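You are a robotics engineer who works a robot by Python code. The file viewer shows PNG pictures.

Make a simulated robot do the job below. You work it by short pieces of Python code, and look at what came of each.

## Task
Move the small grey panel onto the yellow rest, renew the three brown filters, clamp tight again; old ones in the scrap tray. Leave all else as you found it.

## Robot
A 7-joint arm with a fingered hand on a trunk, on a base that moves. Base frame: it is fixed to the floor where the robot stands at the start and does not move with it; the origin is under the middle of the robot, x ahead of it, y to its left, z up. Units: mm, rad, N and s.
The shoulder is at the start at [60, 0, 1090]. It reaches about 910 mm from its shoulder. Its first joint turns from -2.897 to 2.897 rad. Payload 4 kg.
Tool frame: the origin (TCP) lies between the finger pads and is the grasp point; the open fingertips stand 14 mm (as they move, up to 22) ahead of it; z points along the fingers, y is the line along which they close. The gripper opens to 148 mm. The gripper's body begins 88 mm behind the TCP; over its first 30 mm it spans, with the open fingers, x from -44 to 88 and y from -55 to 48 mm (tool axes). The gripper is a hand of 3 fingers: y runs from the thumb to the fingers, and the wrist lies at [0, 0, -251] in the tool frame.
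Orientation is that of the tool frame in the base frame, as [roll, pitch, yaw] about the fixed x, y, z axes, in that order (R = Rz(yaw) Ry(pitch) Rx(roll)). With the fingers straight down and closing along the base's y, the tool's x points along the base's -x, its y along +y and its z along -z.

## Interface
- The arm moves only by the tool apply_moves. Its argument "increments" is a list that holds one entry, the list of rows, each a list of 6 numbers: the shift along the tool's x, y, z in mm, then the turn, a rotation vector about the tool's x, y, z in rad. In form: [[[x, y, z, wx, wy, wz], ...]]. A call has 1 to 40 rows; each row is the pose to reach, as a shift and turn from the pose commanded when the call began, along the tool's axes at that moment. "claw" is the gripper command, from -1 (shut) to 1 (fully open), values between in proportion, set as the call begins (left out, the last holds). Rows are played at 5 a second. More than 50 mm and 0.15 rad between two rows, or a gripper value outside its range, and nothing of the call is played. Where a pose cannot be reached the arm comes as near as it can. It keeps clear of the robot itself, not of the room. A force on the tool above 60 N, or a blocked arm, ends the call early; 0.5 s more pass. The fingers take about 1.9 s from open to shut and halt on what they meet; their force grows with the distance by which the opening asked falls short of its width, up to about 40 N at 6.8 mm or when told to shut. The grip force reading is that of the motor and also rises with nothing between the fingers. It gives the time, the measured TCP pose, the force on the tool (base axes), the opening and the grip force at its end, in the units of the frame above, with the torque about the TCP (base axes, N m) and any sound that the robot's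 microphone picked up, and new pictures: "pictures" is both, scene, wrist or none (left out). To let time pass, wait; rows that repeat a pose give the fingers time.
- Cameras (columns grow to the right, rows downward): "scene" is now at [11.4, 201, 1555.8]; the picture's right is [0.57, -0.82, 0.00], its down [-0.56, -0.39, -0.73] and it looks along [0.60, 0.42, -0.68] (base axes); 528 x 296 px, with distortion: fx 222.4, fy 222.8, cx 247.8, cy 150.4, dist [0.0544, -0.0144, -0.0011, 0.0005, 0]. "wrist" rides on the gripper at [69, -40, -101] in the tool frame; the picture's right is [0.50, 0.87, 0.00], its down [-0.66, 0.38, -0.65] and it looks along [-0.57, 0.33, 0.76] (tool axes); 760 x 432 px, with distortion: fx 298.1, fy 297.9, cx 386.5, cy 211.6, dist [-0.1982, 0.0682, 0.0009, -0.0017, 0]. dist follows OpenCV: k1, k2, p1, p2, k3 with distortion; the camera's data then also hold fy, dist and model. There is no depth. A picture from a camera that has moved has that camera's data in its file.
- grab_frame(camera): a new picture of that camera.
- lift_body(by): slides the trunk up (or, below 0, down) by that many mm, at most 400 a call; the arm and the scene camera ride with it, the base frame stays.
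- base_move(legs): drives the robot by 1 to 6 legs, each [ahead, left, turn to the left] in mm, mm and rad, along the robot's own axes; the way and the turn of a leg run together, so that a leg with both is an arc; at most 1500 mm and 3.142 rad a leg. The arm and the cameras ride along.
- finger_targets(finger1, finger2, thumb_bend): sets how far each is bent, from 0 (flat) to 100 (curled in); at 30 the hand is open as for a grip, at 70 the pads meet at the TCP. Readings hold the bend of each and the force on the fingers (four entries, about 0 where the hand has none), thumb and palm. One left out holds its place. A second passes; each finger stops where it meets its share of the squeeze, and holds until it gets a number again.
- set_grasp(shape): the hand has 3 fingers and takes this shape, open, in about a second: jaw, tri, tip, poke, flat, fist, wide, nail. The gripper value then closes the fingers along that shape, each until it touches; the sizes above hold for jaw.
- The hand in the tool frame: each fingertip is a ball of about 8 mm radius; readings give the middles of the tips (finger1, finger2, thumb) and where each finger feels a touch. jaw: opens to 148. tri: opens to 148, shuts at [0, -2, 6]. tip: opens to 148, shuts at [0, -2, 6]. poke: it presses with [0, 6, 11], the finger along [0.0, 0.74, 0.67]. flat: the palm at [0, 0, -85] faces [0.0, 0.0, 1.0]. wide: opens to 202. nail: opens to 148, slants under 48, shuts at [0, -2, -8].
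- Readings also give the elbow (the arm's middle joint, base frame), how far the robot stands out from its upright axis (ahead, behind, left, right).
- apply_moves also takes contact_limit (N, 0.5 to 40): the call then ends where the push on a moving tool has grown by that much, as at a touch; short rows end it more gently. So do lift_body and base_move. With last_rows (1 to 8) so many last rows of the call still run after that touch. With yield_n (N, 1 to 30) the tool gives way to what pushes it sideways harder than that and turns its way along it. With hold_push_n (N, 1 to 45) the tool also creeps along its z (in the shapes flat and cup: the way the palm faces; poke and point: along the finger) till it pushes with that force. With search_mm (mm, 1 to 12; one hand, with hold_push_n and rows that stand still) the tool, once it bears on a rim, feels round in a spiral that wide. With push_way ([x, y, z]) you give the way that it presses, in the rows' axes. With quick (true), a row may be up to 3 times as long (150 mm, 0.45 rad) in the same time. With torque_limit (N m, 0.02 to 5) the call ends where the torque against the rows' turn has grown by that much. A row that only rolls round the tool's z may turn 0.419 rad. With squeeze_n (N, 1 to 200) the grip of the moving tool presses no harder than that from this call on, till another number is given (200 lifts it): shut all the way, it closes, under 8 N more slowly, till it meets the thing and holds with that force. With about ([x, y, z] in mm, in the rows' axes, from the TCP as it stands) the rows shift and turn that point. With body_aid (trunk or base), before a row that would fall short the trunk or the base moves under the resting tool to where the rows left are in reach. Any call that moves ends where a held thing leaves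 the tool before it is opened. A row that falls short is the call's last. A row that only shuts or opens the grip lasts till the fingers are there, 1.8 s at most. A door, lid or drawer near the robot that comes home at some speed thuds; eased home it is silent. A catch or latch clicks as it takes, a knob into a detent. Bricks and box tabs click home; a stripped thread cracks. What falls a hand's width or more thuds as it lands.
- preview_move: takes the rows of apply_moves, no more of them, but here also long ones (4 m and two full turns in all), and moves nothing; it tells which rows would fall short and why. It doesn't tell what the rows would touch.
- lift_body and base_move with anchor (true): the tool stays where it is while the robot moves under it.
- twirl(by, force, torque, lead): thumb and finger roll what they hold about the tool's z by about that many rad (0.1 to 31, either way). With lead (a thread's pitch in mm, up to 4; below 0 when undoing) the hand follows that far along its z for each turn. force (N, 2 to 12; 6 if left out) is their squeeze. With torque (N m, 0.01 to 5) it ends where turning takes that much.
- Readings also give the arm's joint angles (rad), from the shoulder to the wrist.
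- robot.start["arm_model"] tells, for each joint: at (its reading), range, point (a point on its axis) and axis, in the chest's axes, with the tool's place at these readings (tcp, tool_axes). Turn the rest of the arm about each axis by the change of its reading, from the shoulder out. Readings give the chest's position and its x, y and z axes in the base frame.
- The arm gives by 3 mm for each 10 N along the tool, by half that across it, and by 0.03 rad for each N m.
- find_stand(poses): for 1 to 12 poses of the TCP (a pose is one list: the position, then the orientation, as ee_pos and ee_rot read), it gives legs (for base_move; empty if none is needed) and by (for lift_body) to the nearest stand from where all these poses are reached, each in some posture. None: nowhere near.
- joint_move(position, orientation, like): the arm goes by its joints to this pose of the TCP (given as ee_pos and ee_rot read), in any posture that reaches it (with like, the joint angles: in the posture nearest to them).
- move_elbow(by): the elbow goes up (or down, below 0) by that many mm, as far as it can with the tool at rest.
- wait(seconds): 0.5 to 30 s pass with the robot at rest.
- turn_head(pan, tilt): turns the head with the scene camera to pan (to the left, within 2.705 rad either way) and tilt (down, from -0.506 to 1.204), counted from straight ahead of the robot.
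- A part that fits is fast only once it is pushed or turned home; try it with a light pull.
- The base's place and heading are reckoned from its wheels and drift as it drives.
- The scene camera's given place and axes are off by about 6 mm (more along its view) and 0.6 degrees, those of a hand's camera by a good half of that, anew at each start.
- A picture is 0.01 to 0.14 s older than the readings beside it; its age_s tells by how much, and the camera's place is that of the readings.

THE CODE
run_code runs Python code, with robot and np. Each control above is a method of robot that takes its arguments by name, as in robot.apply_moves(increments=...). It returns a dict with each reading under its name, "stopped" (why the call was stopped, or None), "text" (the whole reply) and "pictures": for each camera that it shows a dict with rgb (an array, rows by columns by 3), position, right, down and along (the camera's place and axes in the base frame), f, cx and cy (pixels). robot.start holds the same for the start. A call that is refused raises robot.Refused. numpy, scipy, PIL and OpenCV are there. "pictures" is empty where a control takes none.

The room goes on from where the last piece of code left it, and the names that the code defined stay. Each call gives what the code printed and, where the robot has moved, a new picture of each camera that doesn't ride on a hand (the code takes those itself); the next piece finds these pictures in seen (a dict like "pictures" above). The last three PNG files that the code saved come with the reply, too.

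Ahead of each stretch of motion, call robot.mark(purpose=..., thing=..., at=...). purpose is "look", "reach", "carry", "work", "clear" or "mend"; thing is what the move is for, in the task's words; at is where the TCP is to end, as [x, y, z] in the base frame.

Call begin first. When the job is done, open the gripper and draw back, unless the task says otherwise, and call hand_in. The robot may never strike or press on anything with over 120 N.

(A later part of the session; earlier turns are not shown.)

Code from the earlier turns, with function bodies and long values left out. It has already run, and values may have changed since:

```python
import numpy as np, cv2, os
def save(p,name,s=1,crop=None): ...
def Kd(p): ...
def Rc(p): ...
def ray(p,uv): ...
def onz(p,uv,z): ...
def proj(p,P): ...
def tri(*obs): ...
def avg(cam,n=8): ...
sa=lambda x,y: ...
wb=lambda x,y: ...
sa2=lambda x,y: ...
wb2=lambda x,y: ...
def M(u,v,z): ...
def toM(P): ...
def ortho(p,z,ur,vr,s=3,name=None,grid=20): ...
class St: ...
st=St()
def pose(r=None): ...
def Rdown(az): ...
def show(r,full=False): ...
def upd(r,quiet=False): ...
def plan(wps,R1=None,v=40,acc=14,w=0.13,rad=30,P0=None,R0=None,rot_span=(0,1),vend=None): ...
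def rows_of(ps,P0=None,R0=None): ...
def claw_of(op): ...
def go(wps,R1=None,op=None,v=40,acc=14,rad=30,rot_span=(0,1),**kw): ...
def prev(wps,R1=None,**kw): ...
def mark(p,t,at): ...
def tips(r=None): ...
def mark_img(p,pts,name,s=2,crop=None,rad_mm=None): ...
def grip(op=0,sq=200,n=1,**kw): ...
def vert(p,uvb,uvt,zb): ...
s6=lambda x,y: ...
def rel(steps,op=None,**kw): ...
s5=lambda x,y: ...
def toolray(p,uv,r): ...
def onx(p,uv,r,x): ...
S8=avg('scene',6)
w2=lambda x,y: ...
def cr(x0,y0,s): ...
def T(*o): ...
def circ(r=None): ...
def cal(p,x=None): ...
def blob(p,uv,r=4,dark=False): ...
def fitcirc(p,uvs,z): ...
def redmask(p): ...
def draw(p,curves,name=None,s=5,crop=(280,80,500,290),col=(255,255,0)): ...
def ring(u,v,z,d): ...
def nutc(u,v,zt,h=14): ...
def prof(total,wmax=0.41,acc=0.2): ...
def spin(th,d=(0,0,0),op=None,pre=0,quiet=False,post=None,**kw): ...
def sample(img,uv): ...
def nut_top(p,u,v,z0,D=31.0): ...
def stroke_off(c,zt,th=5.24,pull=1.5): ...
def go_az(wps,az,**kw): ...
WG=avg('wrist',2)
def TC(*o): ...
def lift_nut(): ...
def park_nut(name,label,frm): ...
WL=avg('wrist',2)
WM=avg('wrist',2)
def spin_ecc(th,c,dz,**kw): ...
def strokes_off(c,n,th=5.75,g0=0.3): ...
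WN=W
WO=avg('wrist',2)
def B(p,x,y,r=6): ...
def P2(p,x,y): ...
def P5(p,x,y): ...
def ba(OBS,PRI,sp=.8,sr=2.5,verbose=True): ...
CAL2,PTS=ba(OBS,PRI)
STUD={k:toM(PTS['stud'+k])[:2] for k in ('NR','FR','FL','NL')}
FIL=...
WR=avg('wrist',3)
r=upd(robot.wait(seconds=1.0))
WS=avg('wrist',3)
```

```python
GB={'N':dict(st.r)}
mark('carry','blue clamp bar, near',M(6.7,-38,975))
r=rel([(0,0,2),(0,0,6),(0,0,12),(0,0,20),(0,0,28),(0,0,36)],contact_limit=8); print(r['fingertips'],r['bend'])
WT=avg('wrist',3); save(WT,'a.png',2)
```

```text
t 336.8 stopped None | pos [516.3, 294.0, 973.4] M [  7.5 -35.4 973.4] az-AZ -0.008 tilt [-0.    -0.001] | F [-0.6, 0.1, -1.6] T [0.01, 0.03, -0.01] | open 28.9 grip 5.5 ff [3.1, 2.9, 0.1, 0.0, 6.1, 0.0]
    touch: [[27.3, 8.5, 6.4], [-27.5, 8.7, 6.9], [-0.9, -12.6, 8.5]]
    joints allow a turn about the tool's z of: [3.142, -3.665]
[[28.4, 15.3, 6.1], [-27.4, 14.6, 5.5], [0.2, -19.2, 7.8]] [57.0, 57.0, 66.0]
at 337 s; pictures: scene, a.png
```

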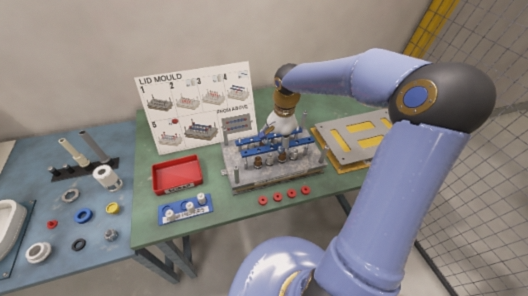

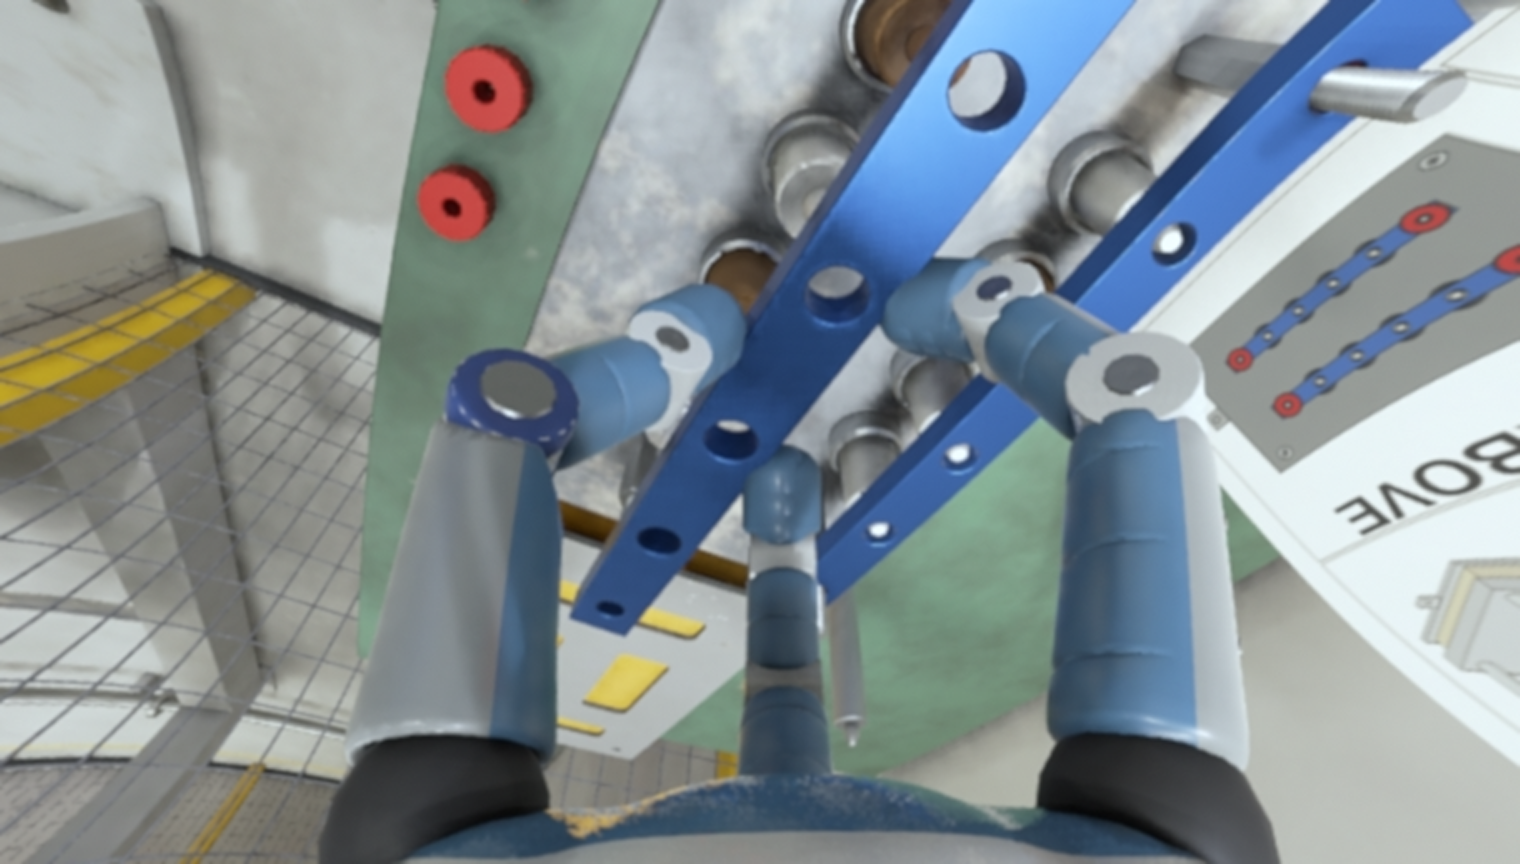

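```python
mark('carry','blue clamp bar, near',M(285,-154,837))
r=go_az([M(7.5,-36,1010),M(285,-154,1010),M(285,-154,852)],-0.006,rad=35,v=38,acc=10); print(r['fingertips'])
W=avg('wrist',2); save(W,'a.png',2)
```

```text
t 340.6 stopped None | pos [474.1, -5.4, 851.7] M [ 284.2 -157.4  851.7] az-AZ -0.008 tilt [-0.001  0.001] | F [0.6, -0.1, -2.0] T [0.01, 0.0, 0.02] | open 28.4 grip 5.9 ff [3.1, 3.1, 0.0, 0.1, 6.1, 0.1]
    touch: [[27.2, 9.4, 5.4], [-28.6, 9.0, 6.8], [0.4, -13.3, 7.6]]
    joints allow a turn about the tool's z of: [4.538, -2.967]
[[27.1, 14.9, 5.8], [-27.4, 14.6, 5.5], [0.2, -19.2, 7.8]]
at 341 s; pictures: scene, a.png
```

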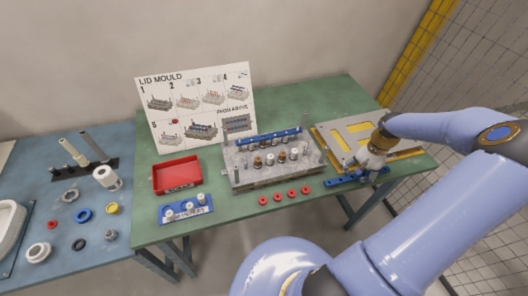

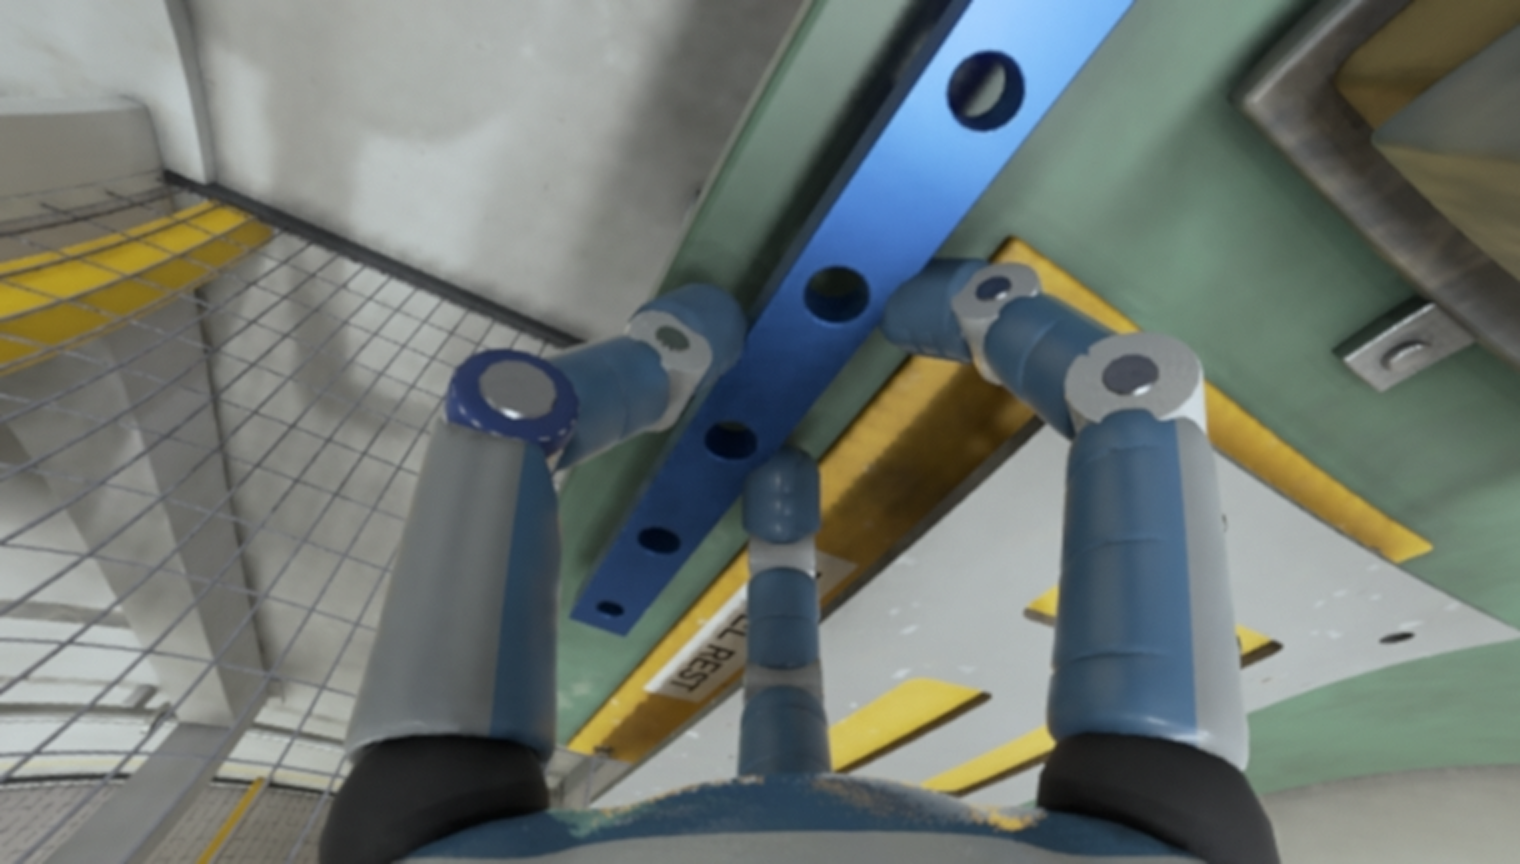

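```python
print('elbow',toM(st.r['elbow']),st.r['joint angles'],'fence',toM(onz(S8,(1175/3,622/3),0)),toM(onz(S8,(1360/3,880/3),0)))
r=rel([(0,1,-6),(0,1.5,-11),(0,1.5,-14),(0,1.5,-16),(0,1.5,-18),(0,1.5,-20)],contact_limit=3); print(r['fingertips'])
BARP={'N':toM(pose()[0])}
WU=avg('wrist',2)
assert r['stopped']
mark('clear','blue clamp bar, near',pose()[0])
r=upd(robot.apply_moves(increments=[[[0,0,0,0,0,0]]],claw=claw_of(74))); print(r['fingertips'])
WV=avg('wrist',2); save(WU,'a.png',2); save(WV,'b.png',2)
```

```text
elbow [ 182.1 -395.  1300.2] [1.066, 0.817, 0.688, 1.754, -0.681, 0.826, -0.316] fence [961.  -78.9   0. ] [ 950.6 -610.7    0. ]
t 342.1 stopped stopped in row 5: the force on the tool changed by as much as was asked; the commanded pose now lies on the row's line, as far along as the tool got | pos [476.0, -5.8, 836.9] M [ 285.1 -155.6  836.9] az-AZ -0.008 tilt [-0.001  0.001] | F [-0.2, -0.3, -2.7] T [0.0, -0.03, 0.01] | open 30.1 grip 2.4 ff [1.1, 1.2, 0.0, 0.0, 2.3, 0.1]
    touch: [[28.1, 12.0, 6.1], [-27.7, 11.7, 5.0], [0.6, -10.2, 7.3]]
    joints allow a turn about the tool's z of: [4.538, -2.967]
    stopped in row 5: the force on the tool changed by as much as was asked; the commanded pose now lies on the row's line, as far along as the tool got
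[[28.5, 18.3, 5.8], [-28.7, 19.8, 5.0], [0.4, -16.3, 7.1]]
t 344.4 stopped None | pos [474.0, -4.3, 836.2] M [ 283.1 -157.2  836.2] az-AZ -0.008 tilt [-0.    -0.001] | F [-0.1, 0.1, 0.3] T [0.0, -0.01, -0.01] | open 77.1 grip 0.1 ff [0.0, 0.1, 0.0, 0.1, 0.0, 0.0]
    mean force: [0.0, -0.09, -0.17]
    joints allow a turn about the tool's z of: [4.538, -2.967]
[[38.9, 23.6, 6.9], [-44.5, 25.0, 6.3], [-0.2, -45.4, 6.7]]
at 344 s; pictures: scene, a.png, b.png
```

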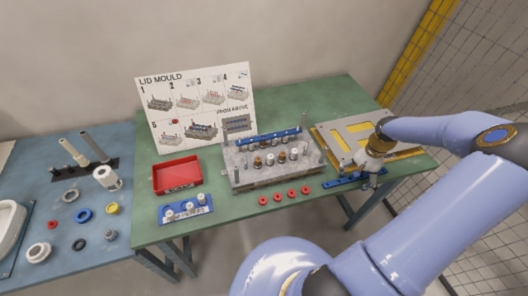

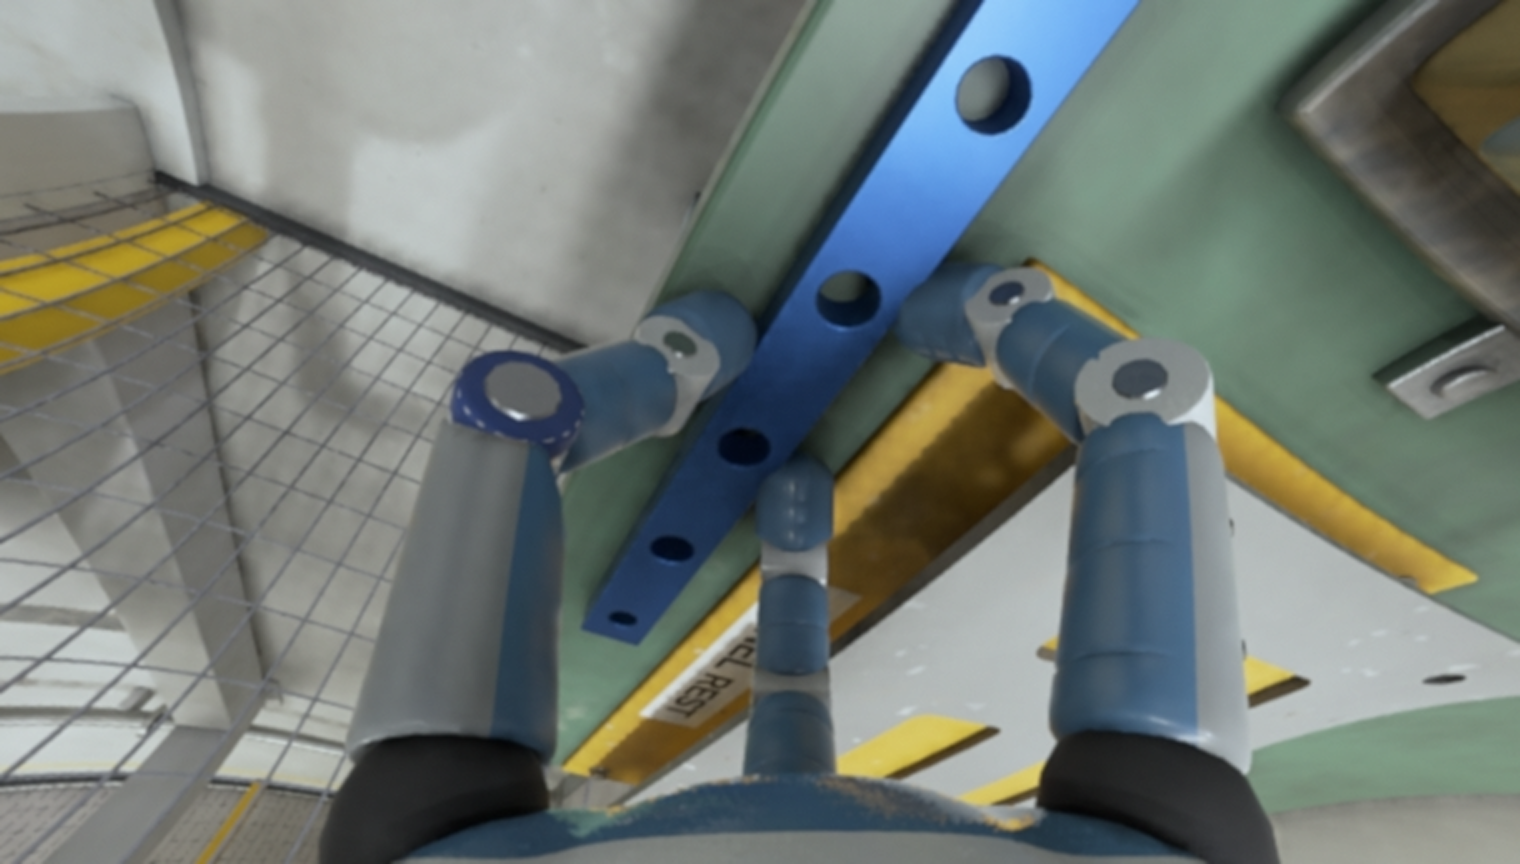

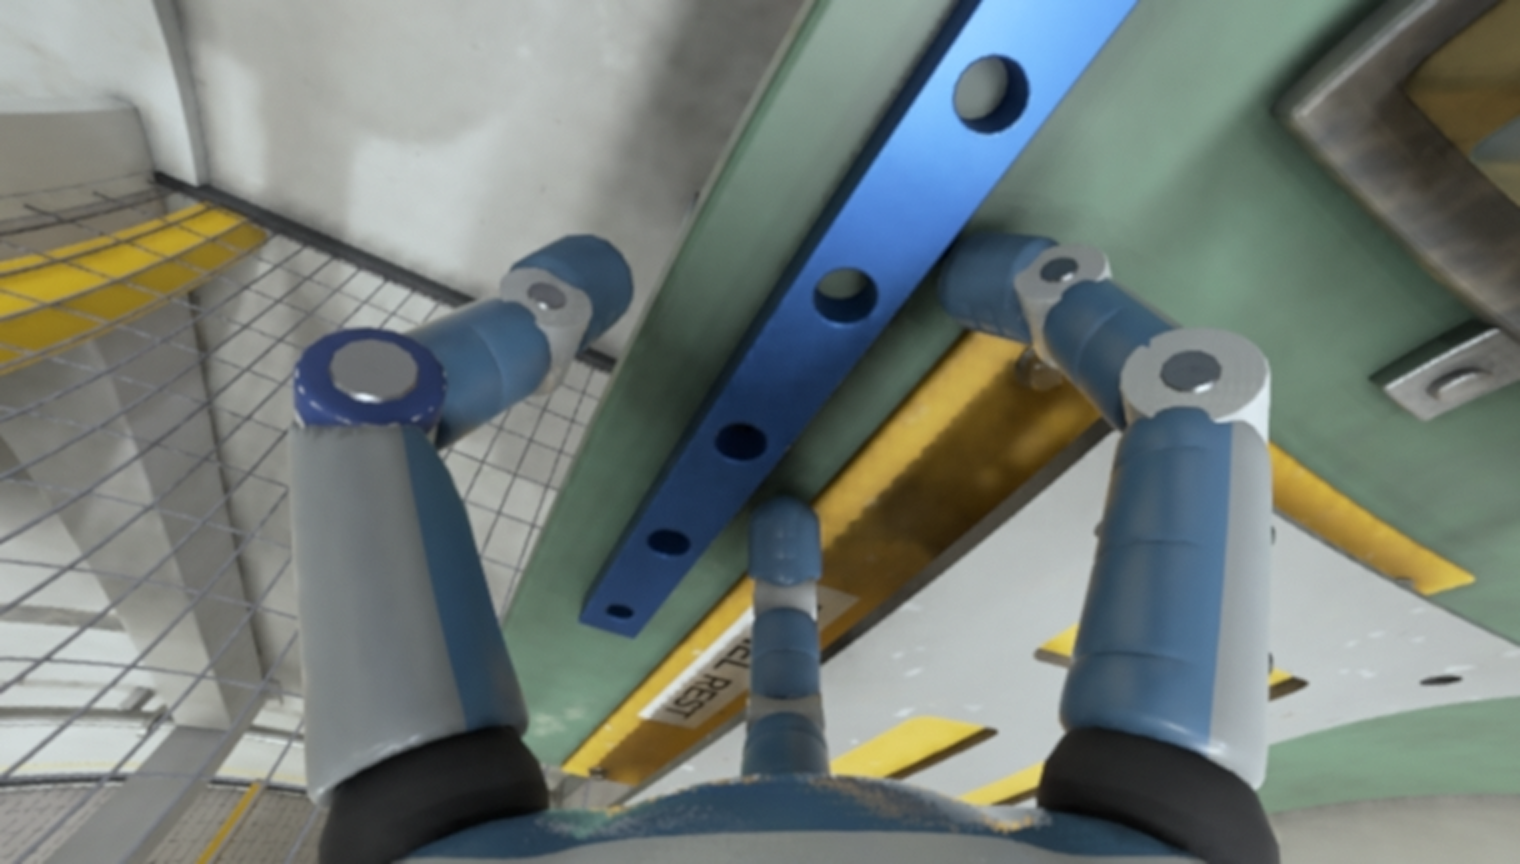

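```python
mark('reach','blue clamp bar, far',M(5.8,45,938))
r=go_az([M(284,-157,1005),M(5.8,45,1005),M(5.8,45,962)],-0.006,rad=45,op=84)
WX=avg('wrist',3); ortho(cal(WX),934.5,(-80,180),(-80,90),5,'b.png',grid=10); save(WX,'a.png',2)
```

```text
t 347.9 stopped None | pos [595.8, 317.8, 962.1] M [  6.2  47.6 962.1] az-AZ -0.008 tilt [-0.002 -0.002] | F [-0.2, -0.7, -0.7] T [-0.03, 0.01, -0.01] | open 83.7 grip 0.1 ff [0.0, 0.0, 0.1, 0.0, 0.1, 0.0]
    joints allow a turn about the tool's z of: [3.665, -3.491]
at 348 s; pictures: scene, b.png, a.png
```

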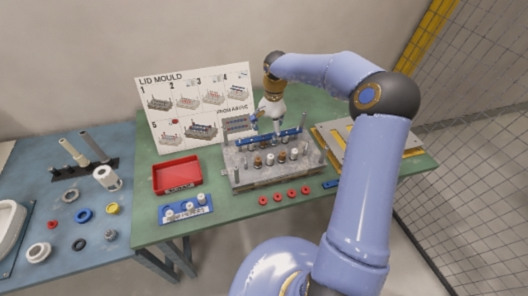

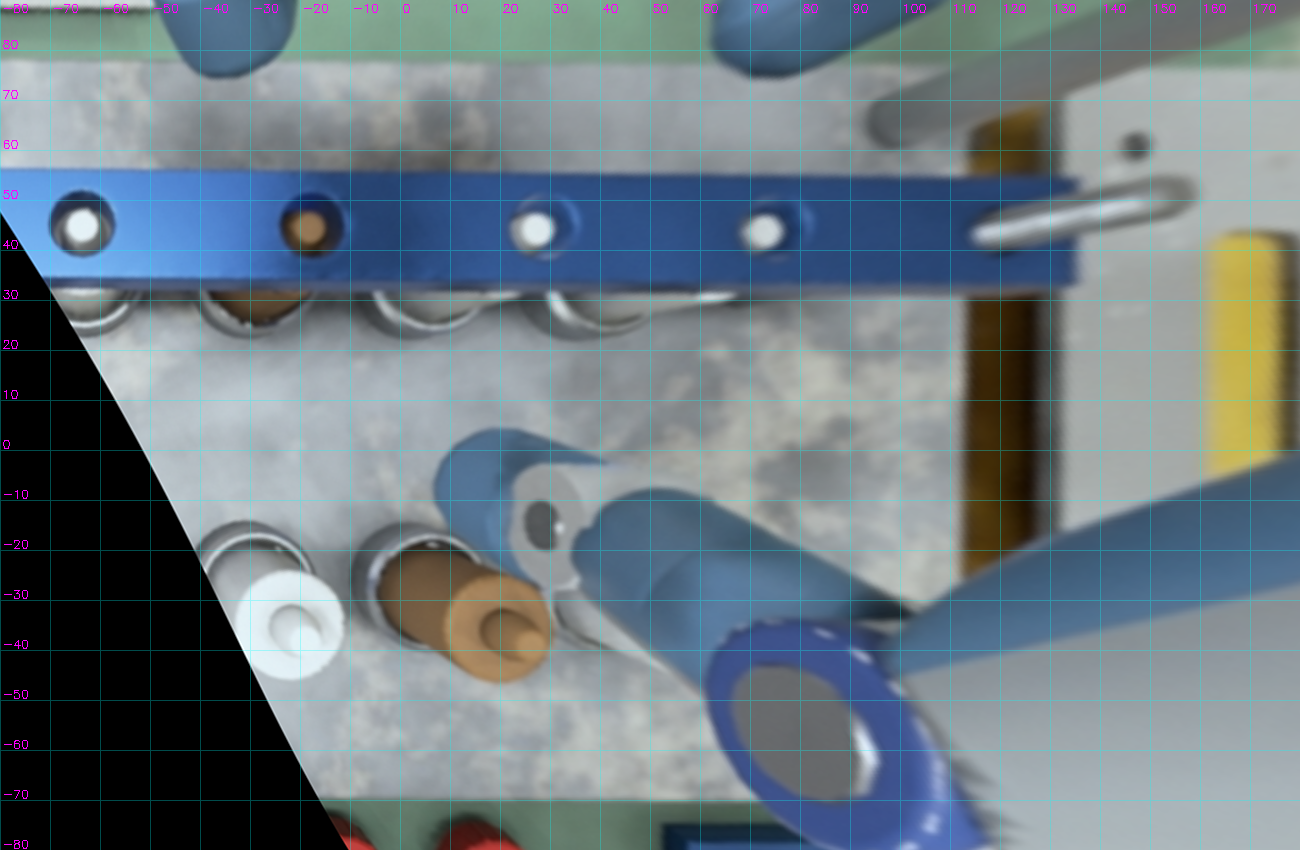

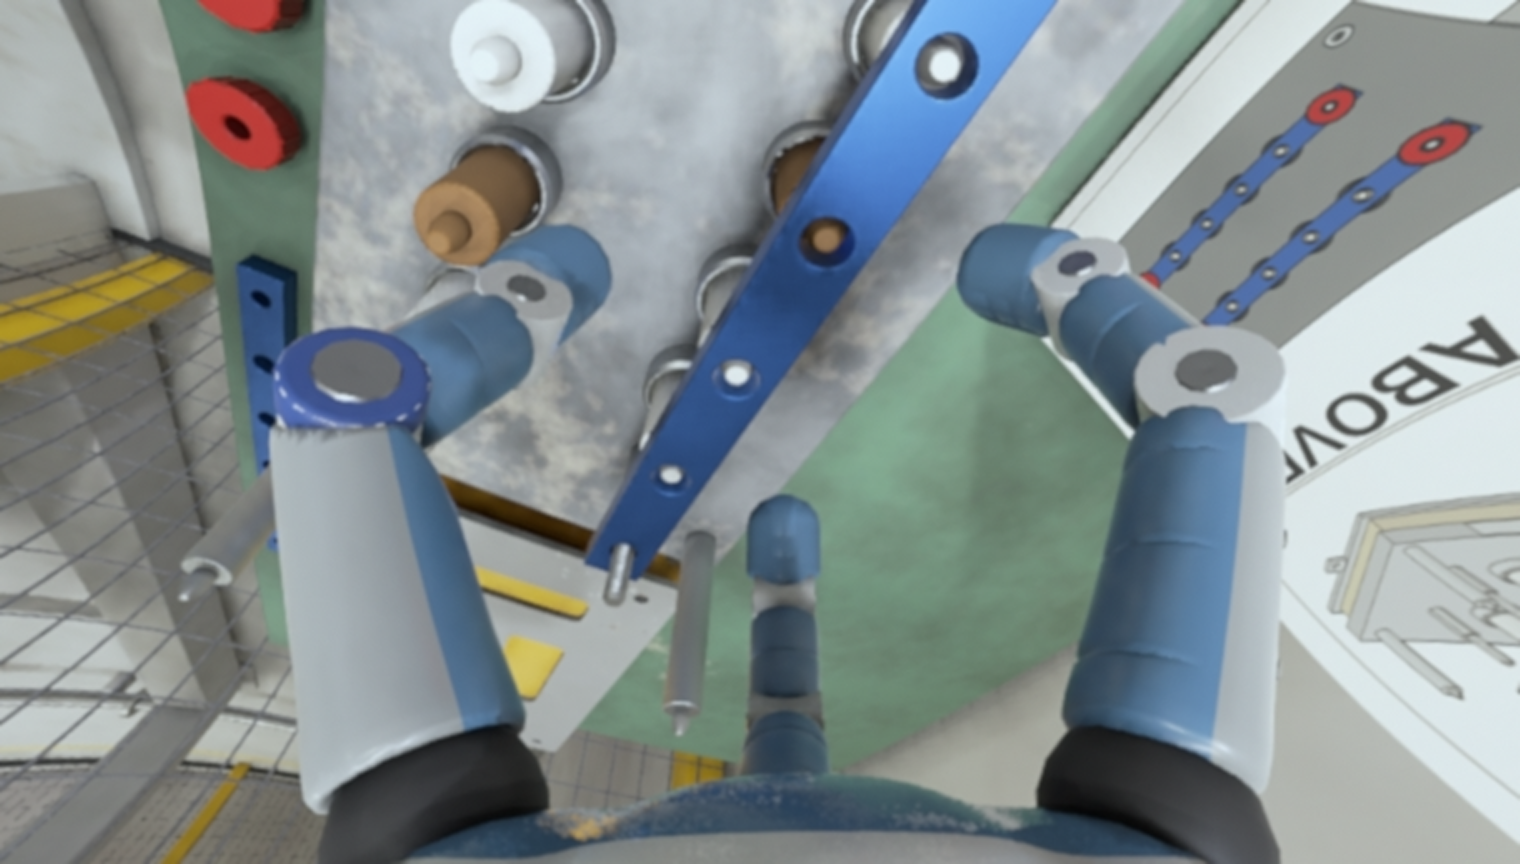

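```python
r=go_az([M(5.9,46,938)],-0.008,contact_limit=5)
r=upd(robot.finger_targets(finger1=58,finger2=58,thumb_bend=75),True)
r=upd(robot.wait(seconds=1.0)); print(r['fingertips'],r['bend'])
WY=avg('wrist',3); save(WY,'a.png',2)
assert r['finger forces'][4]>3
mark('carry','blue clamp bar, far',M(6,46,975))
r=rel([(0,0,2),(0,0,6),(0,0,12),(0,0,20),(0,0,28),(0,0,36)],contact_limit=8); print(r['fingertips'],r['bend'])
WZ=avg('wrist',3); save(WZ,'b.png',2)
```

```text
t 349.4 stopped None | pos [593.0, 316.9, 938.7] M [  6.3  44.6 938.7] az-AZ -0.008 tilt [-0.    -0.001] | F [-0.1, 0.1, 0.4] T [0.02, -0.01, 0.0] | open 83.7 grip 0.1 ff [0.1, 0.0, 0.1, 0.0, 0.0, 0.0]
    joints allow a turn about the tool's z of: [3.84, -3.491]
t 351.6 stopped None | pos [592.9, 316.9, 938.7] M [  6.3  44.5 938.7] az-AZ -0.008 tilt [-0.002 -0.002] | F [0.0, -0.5, 0.3] T [-0.04, -0.02, 0.0] | open 28.8 grip 5.3 ff [2.2, 2.3, 0.1, 0.0, 5.1, 0.0]
    mean force: [2.51, 0.4, 0.19]
    touch: [[27.7, 11.0, 5.6], [-27.0, 11.0, 5.5], [0.2, -10.7, 6.8]]
[[26.9, 17.0, 5.5], [-26.6, 16.7, 5.8], [-0.3, -17.0, 7.2]] [57.0, 57.0, 67.0]
t 353.6 stopped None | pos [594.7, 317.1, 976.9] M [  6.6  46.3 976.9] az-AZ -0.008 tilt [-0.    -0.001] | F [-0.1, 0.3, -1.0] T [0.0, 0.01, -0.01] | open 29.3 grip 6.1 ff [3.2, 3.1, 0.0, 0.0, 6.3, 0.0]
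    touch: [[28.3, 12.2, 7.2], [-29.7, 11.4, 7.0], [0.0, -11.8, 6.5]]
    joints allow a turn about the tool's z of: [3.665, -3.491]
[[28.0, 17.7, 6.6], [-29.2, 17.5, 6.6], [0.2, -15.9, 7.3]] [56.0, 56.0, 67.0]
at 354 s; pictures: scene, a.png, b.png
```

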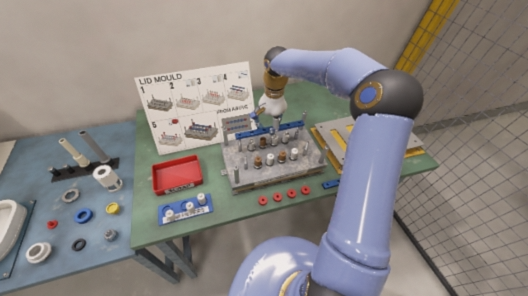

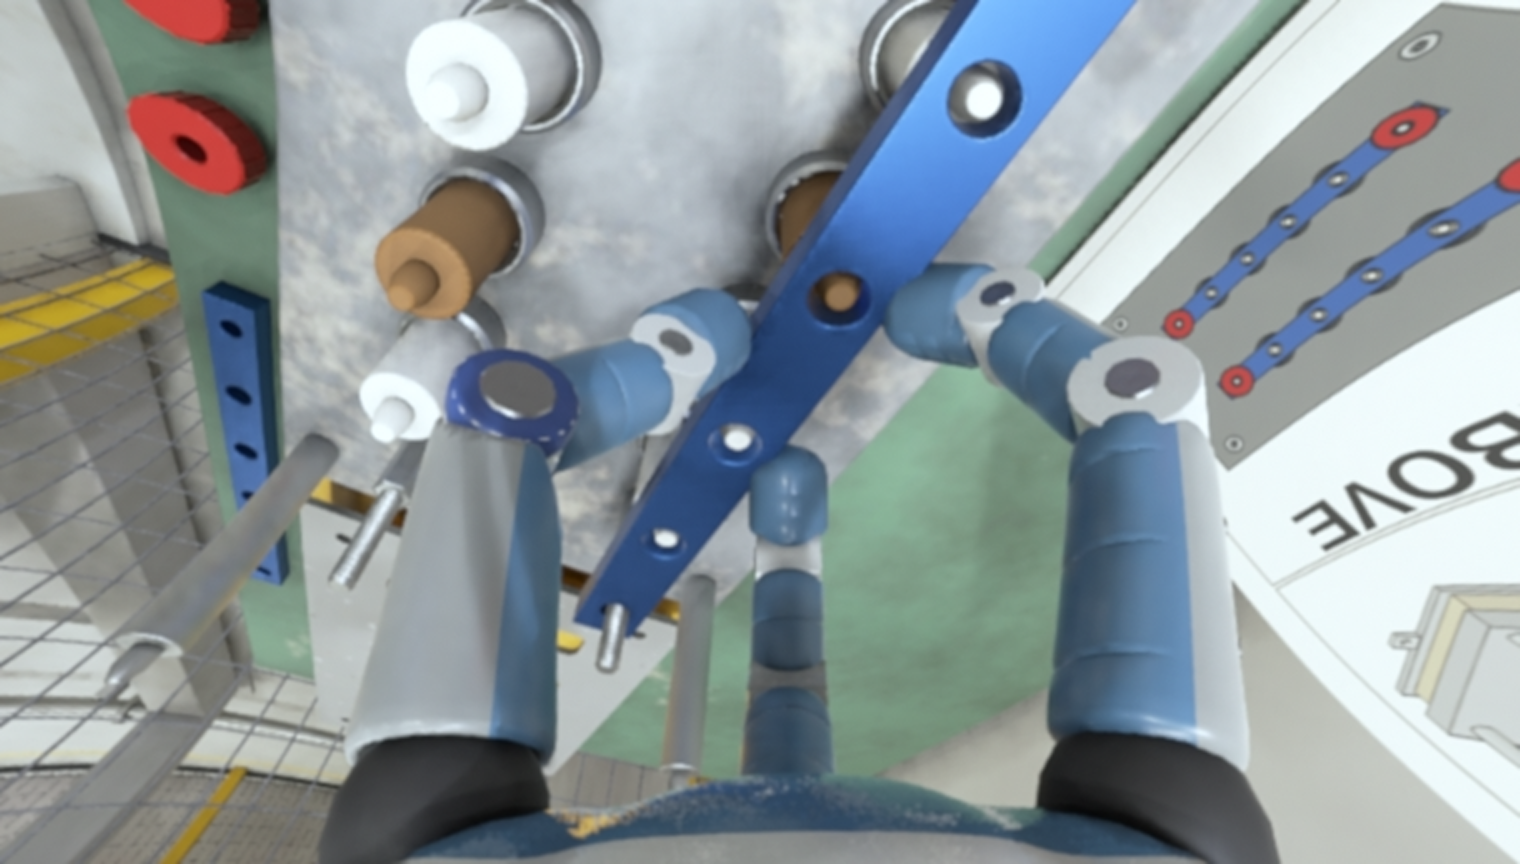

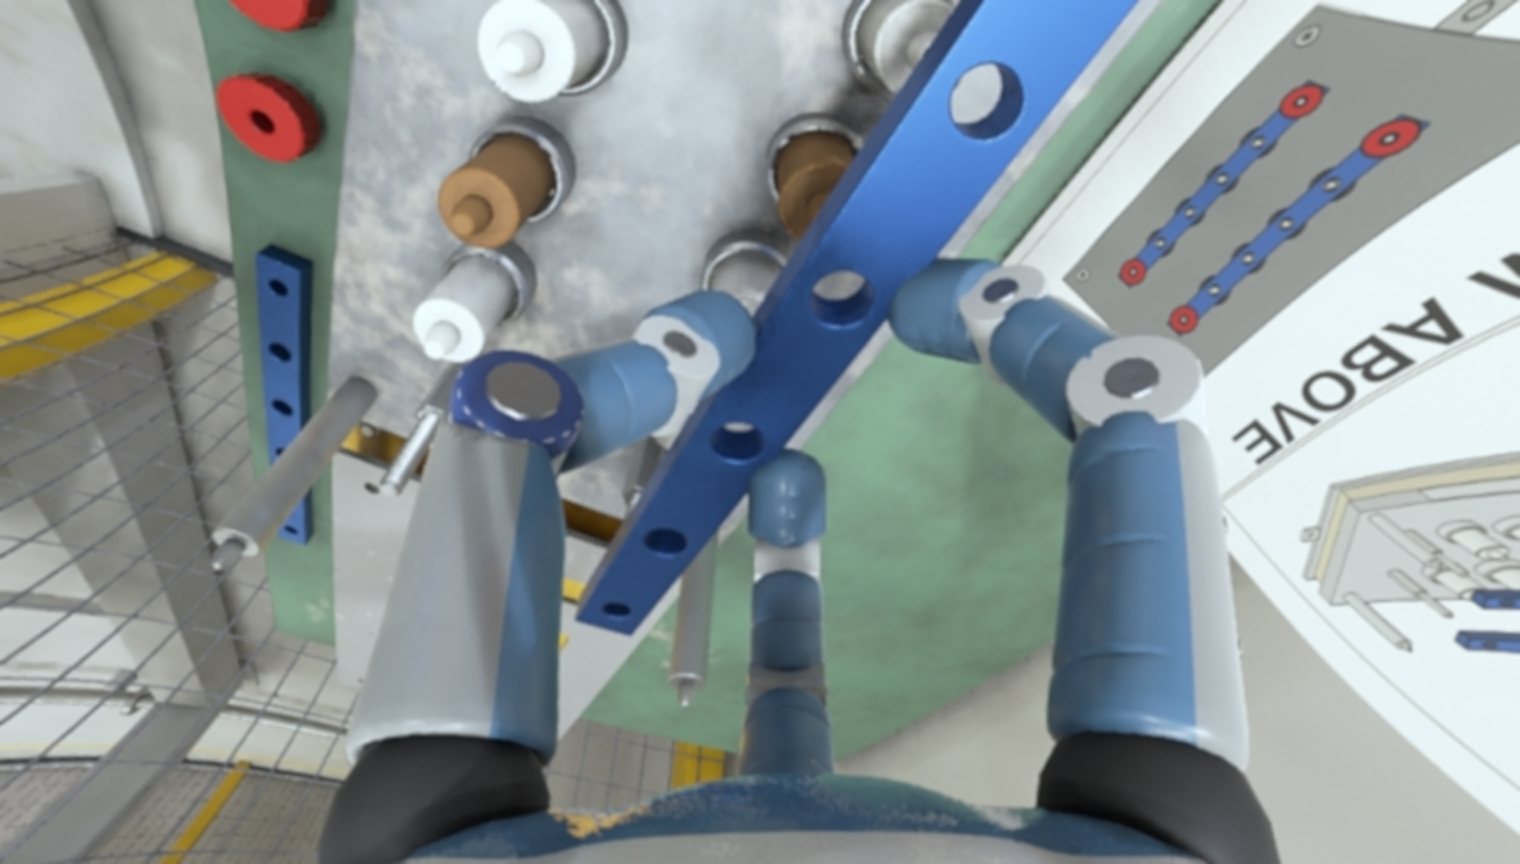

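```python
mark('carry','blue clamp bar, far',M(378,-81,876))
r=go_az([M(6.6,46,1010),M(378,-81,1010),M(378,-81,890)],-0.008,rad=35,v=40,acc=10); print(r['fingertips'])
dz=toM(pose()[0])[2]-876
r=rel([(0,0,-x) for x in (dz*.4,dz*.7,dz*.9,dz+1,dz+3,dz+5)],contact_limit=3); print(r['fingertips'])
BARP['F']=toM(pose()[0])
assert r['stopped']
mark('clear','blue clamp bar, far',pose()[0])
r=upd(robot.apply_moves(increments=[[[0,0,0,0,0,0]]],claw=claw_of(74))); print(r['fingertips'])
WVF=avg('wrist',2); save(WVF,'b.png',2)
S9=avg('scene',6); save(S9,'a.png',8,(140,120,340,240))
```

```text
t 357.5 stopped None | pos [571.9, -76.2, 887.1] M [378.9 -82.5 887.1] az-AZ -0.006 tilt [-0.002  0.004] | F [-0.9, 0.6, -1.8] T [0.03, 0.02, -0.04] | open 29.3 grip 6.5 ff [3.1, 3.0, 0.0, 0.0, 6.1, 0.0]
    touch: [[29.2, 11.6, 7.8], [-29.3, 11.1, 6.5], [-0.6, -10.8, 7.6]]
    joints allow a turn about the tool's z of: [4.189, -2.618]
[[28.0, 17.7, 6.6], [-29.2, 17.5, 6.6], [0.2, -15.9, 7.3]]
t 359.0 stopped stopped in row 5: the force on the tool changed by as much as was asked; the commanded pose now lies on the row's line, as far along as the tool got | pos [572.8, -75.8, 879.4] M [378.7 -81.5 879.4] az-AZ -0.006 tilt [-0.002  0.004] | F [0.1, -0.5, 0.1] T [-0.02, -0.01, -0.02] | open 29.3 grip 6.3 ff [3.1, 3.1, 0.1, 0.0, 6.6, 0.1]
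    touch: [[27.7, 10.6, 6.2], [-28.6, 10.8, 6.3], [-0.1, -10.8, 6.2]]
    joints allow a turn about the tool's z of: [4.189, -2.618]
    stopped in row 5: the force on the tool changed by as much as was asked; the commanded pose now lies on the row's line, as far along as the tool got
[[28.6, 16.4, 7.6], [-29.2, 17.5, 6.6], [0.2, -15.9, 7.3]]
t 360.7 stopped None | pos [573.4, -75.6, 878.7] M [378.7 -80.9 878.7] az-AZ -0.006 tilt [-0.002  0.004] | F [-0.5, 0.7, 0.1] T [-0.05, 0.0, -0.02] | open 77.7 grip 0.0 ff [0.0, 0.0, 0.0, 0.0, 0.0, 0.0]
    mean force: [-0.02, -0.32, 0.15]
    joints allow a turn about the tool's z of: [4.189, -2.618]
[[40.9, 24.1, 6.2], [-41.3, 23.3, 6.0], [0.1, -45.7, 5.6]]
at 361 s; pictures: scene, b.png, a.png
```

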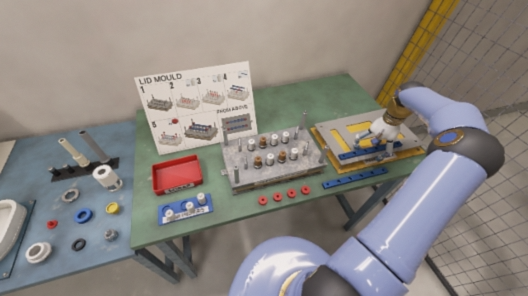

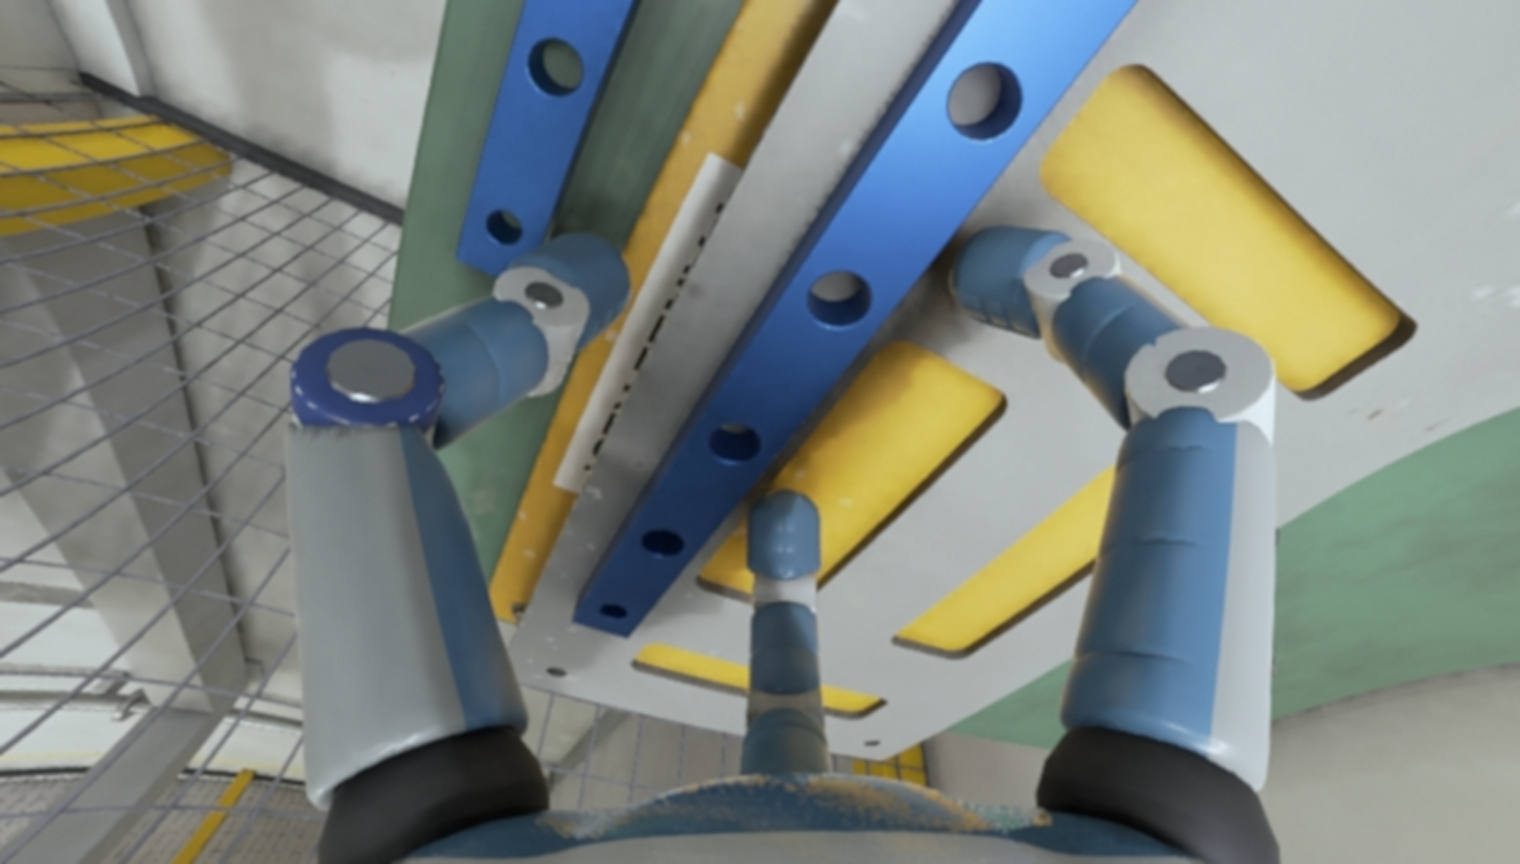

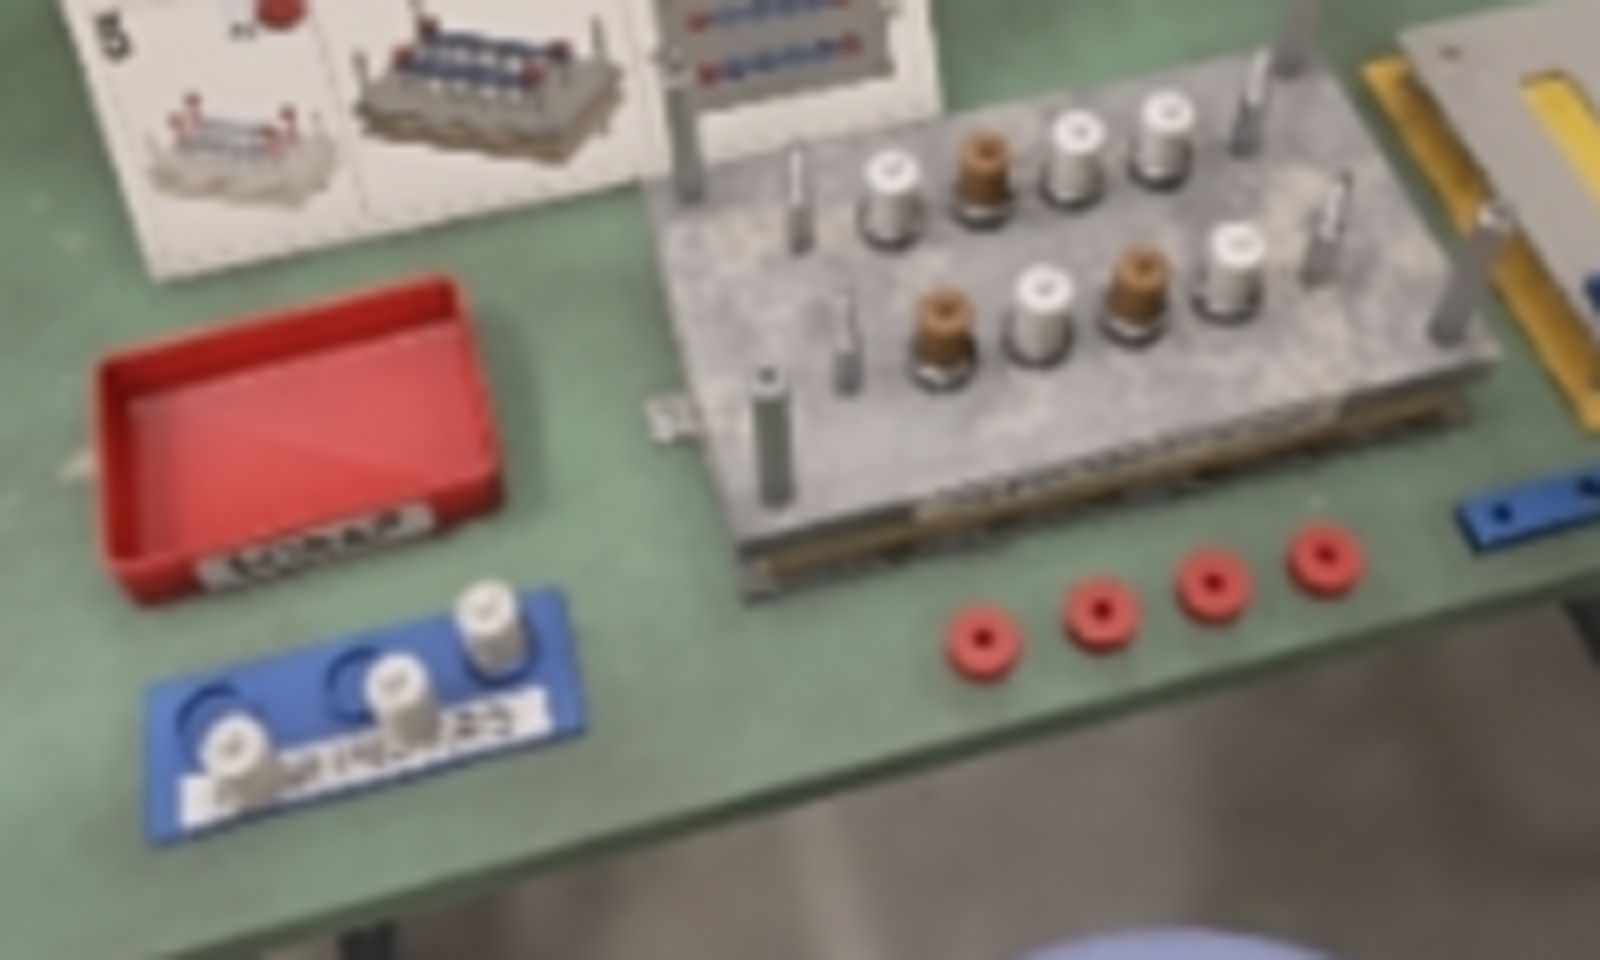

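```python
def filc(u,v,zb=924,D=22.5,zs=885,Ds=30,zp=874): return [ring(u,v,zb,D),ring(u,v,932.3,6),ring(u,v,zs,Ds),ring(u,v,zp,Ds),ring(u,v,zs,D)]
draw(WY,filc(*FIL['f3'])+filc(*FIL['f2']),'a.png',s=7,crop=(170,0,330,170))
draw(WG,filc(*FIL['f3']),'b.png',s=6,crop=(600,200,760,360))
print('new3',TC(P2(WO,571,541),P5(WL,338,993),P5(WN,826,1022)))
print('new2',TC(P2(WO,557,587),(S9,cr(140,120,8)(397,682))))
s9=cr(140,120,8)
for nm,uv in {'n3':(485,607),'n2':(396,682),'n1':(232,745),'f1':(942,312),'f3':(1140,268),'b2':(986,155)}.items(): print(nm,toM(onz(S9,s9(*uv),878 if nm[0]=='n' else 928)))
for nm,uv in {'FL':(98,362),'FR':(452,277),'NL':(110,570),'NR':(497,478)}.items(): print('tray',nm,toM(onz(S9,s9(*uv),852)))
print('tray corner',TC(P2(WO,226,250),P5(WN,58,742),P5(WM,137,900)))
save(WO,'c.png',8,(220,190,360,330))
```

```text
new3 (array([-289.2, -100.3,  870.9]), [1.1, 0.7, 1.7])
new2 (array([-336.3, -127.1,  865.8]), [0.1, 0.1])
n3 [-287.8 -107.1  878. ]
n2 [-326.1 -130.2  878. ]
n1 [-389.6 -139.1  878. ]
f1 [-75.7 -48.6 928. ]
f3 [ 14.5 -48.8 928. ]
b2 [-30.1  31.6 928. ]
tray FL [-446.1   82.   852. ]
tray FR [-281.4   88.3  852. ]
tray NL [-442.   -31.6  852. ]
tray NR [-276.3  -30.7  852. ]
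tray corner (array([-145.3,   64.9,  978.4]), [14.1, 18.5, 5.3])
at 361 s; pictures: a.png, b.png, c.png
```

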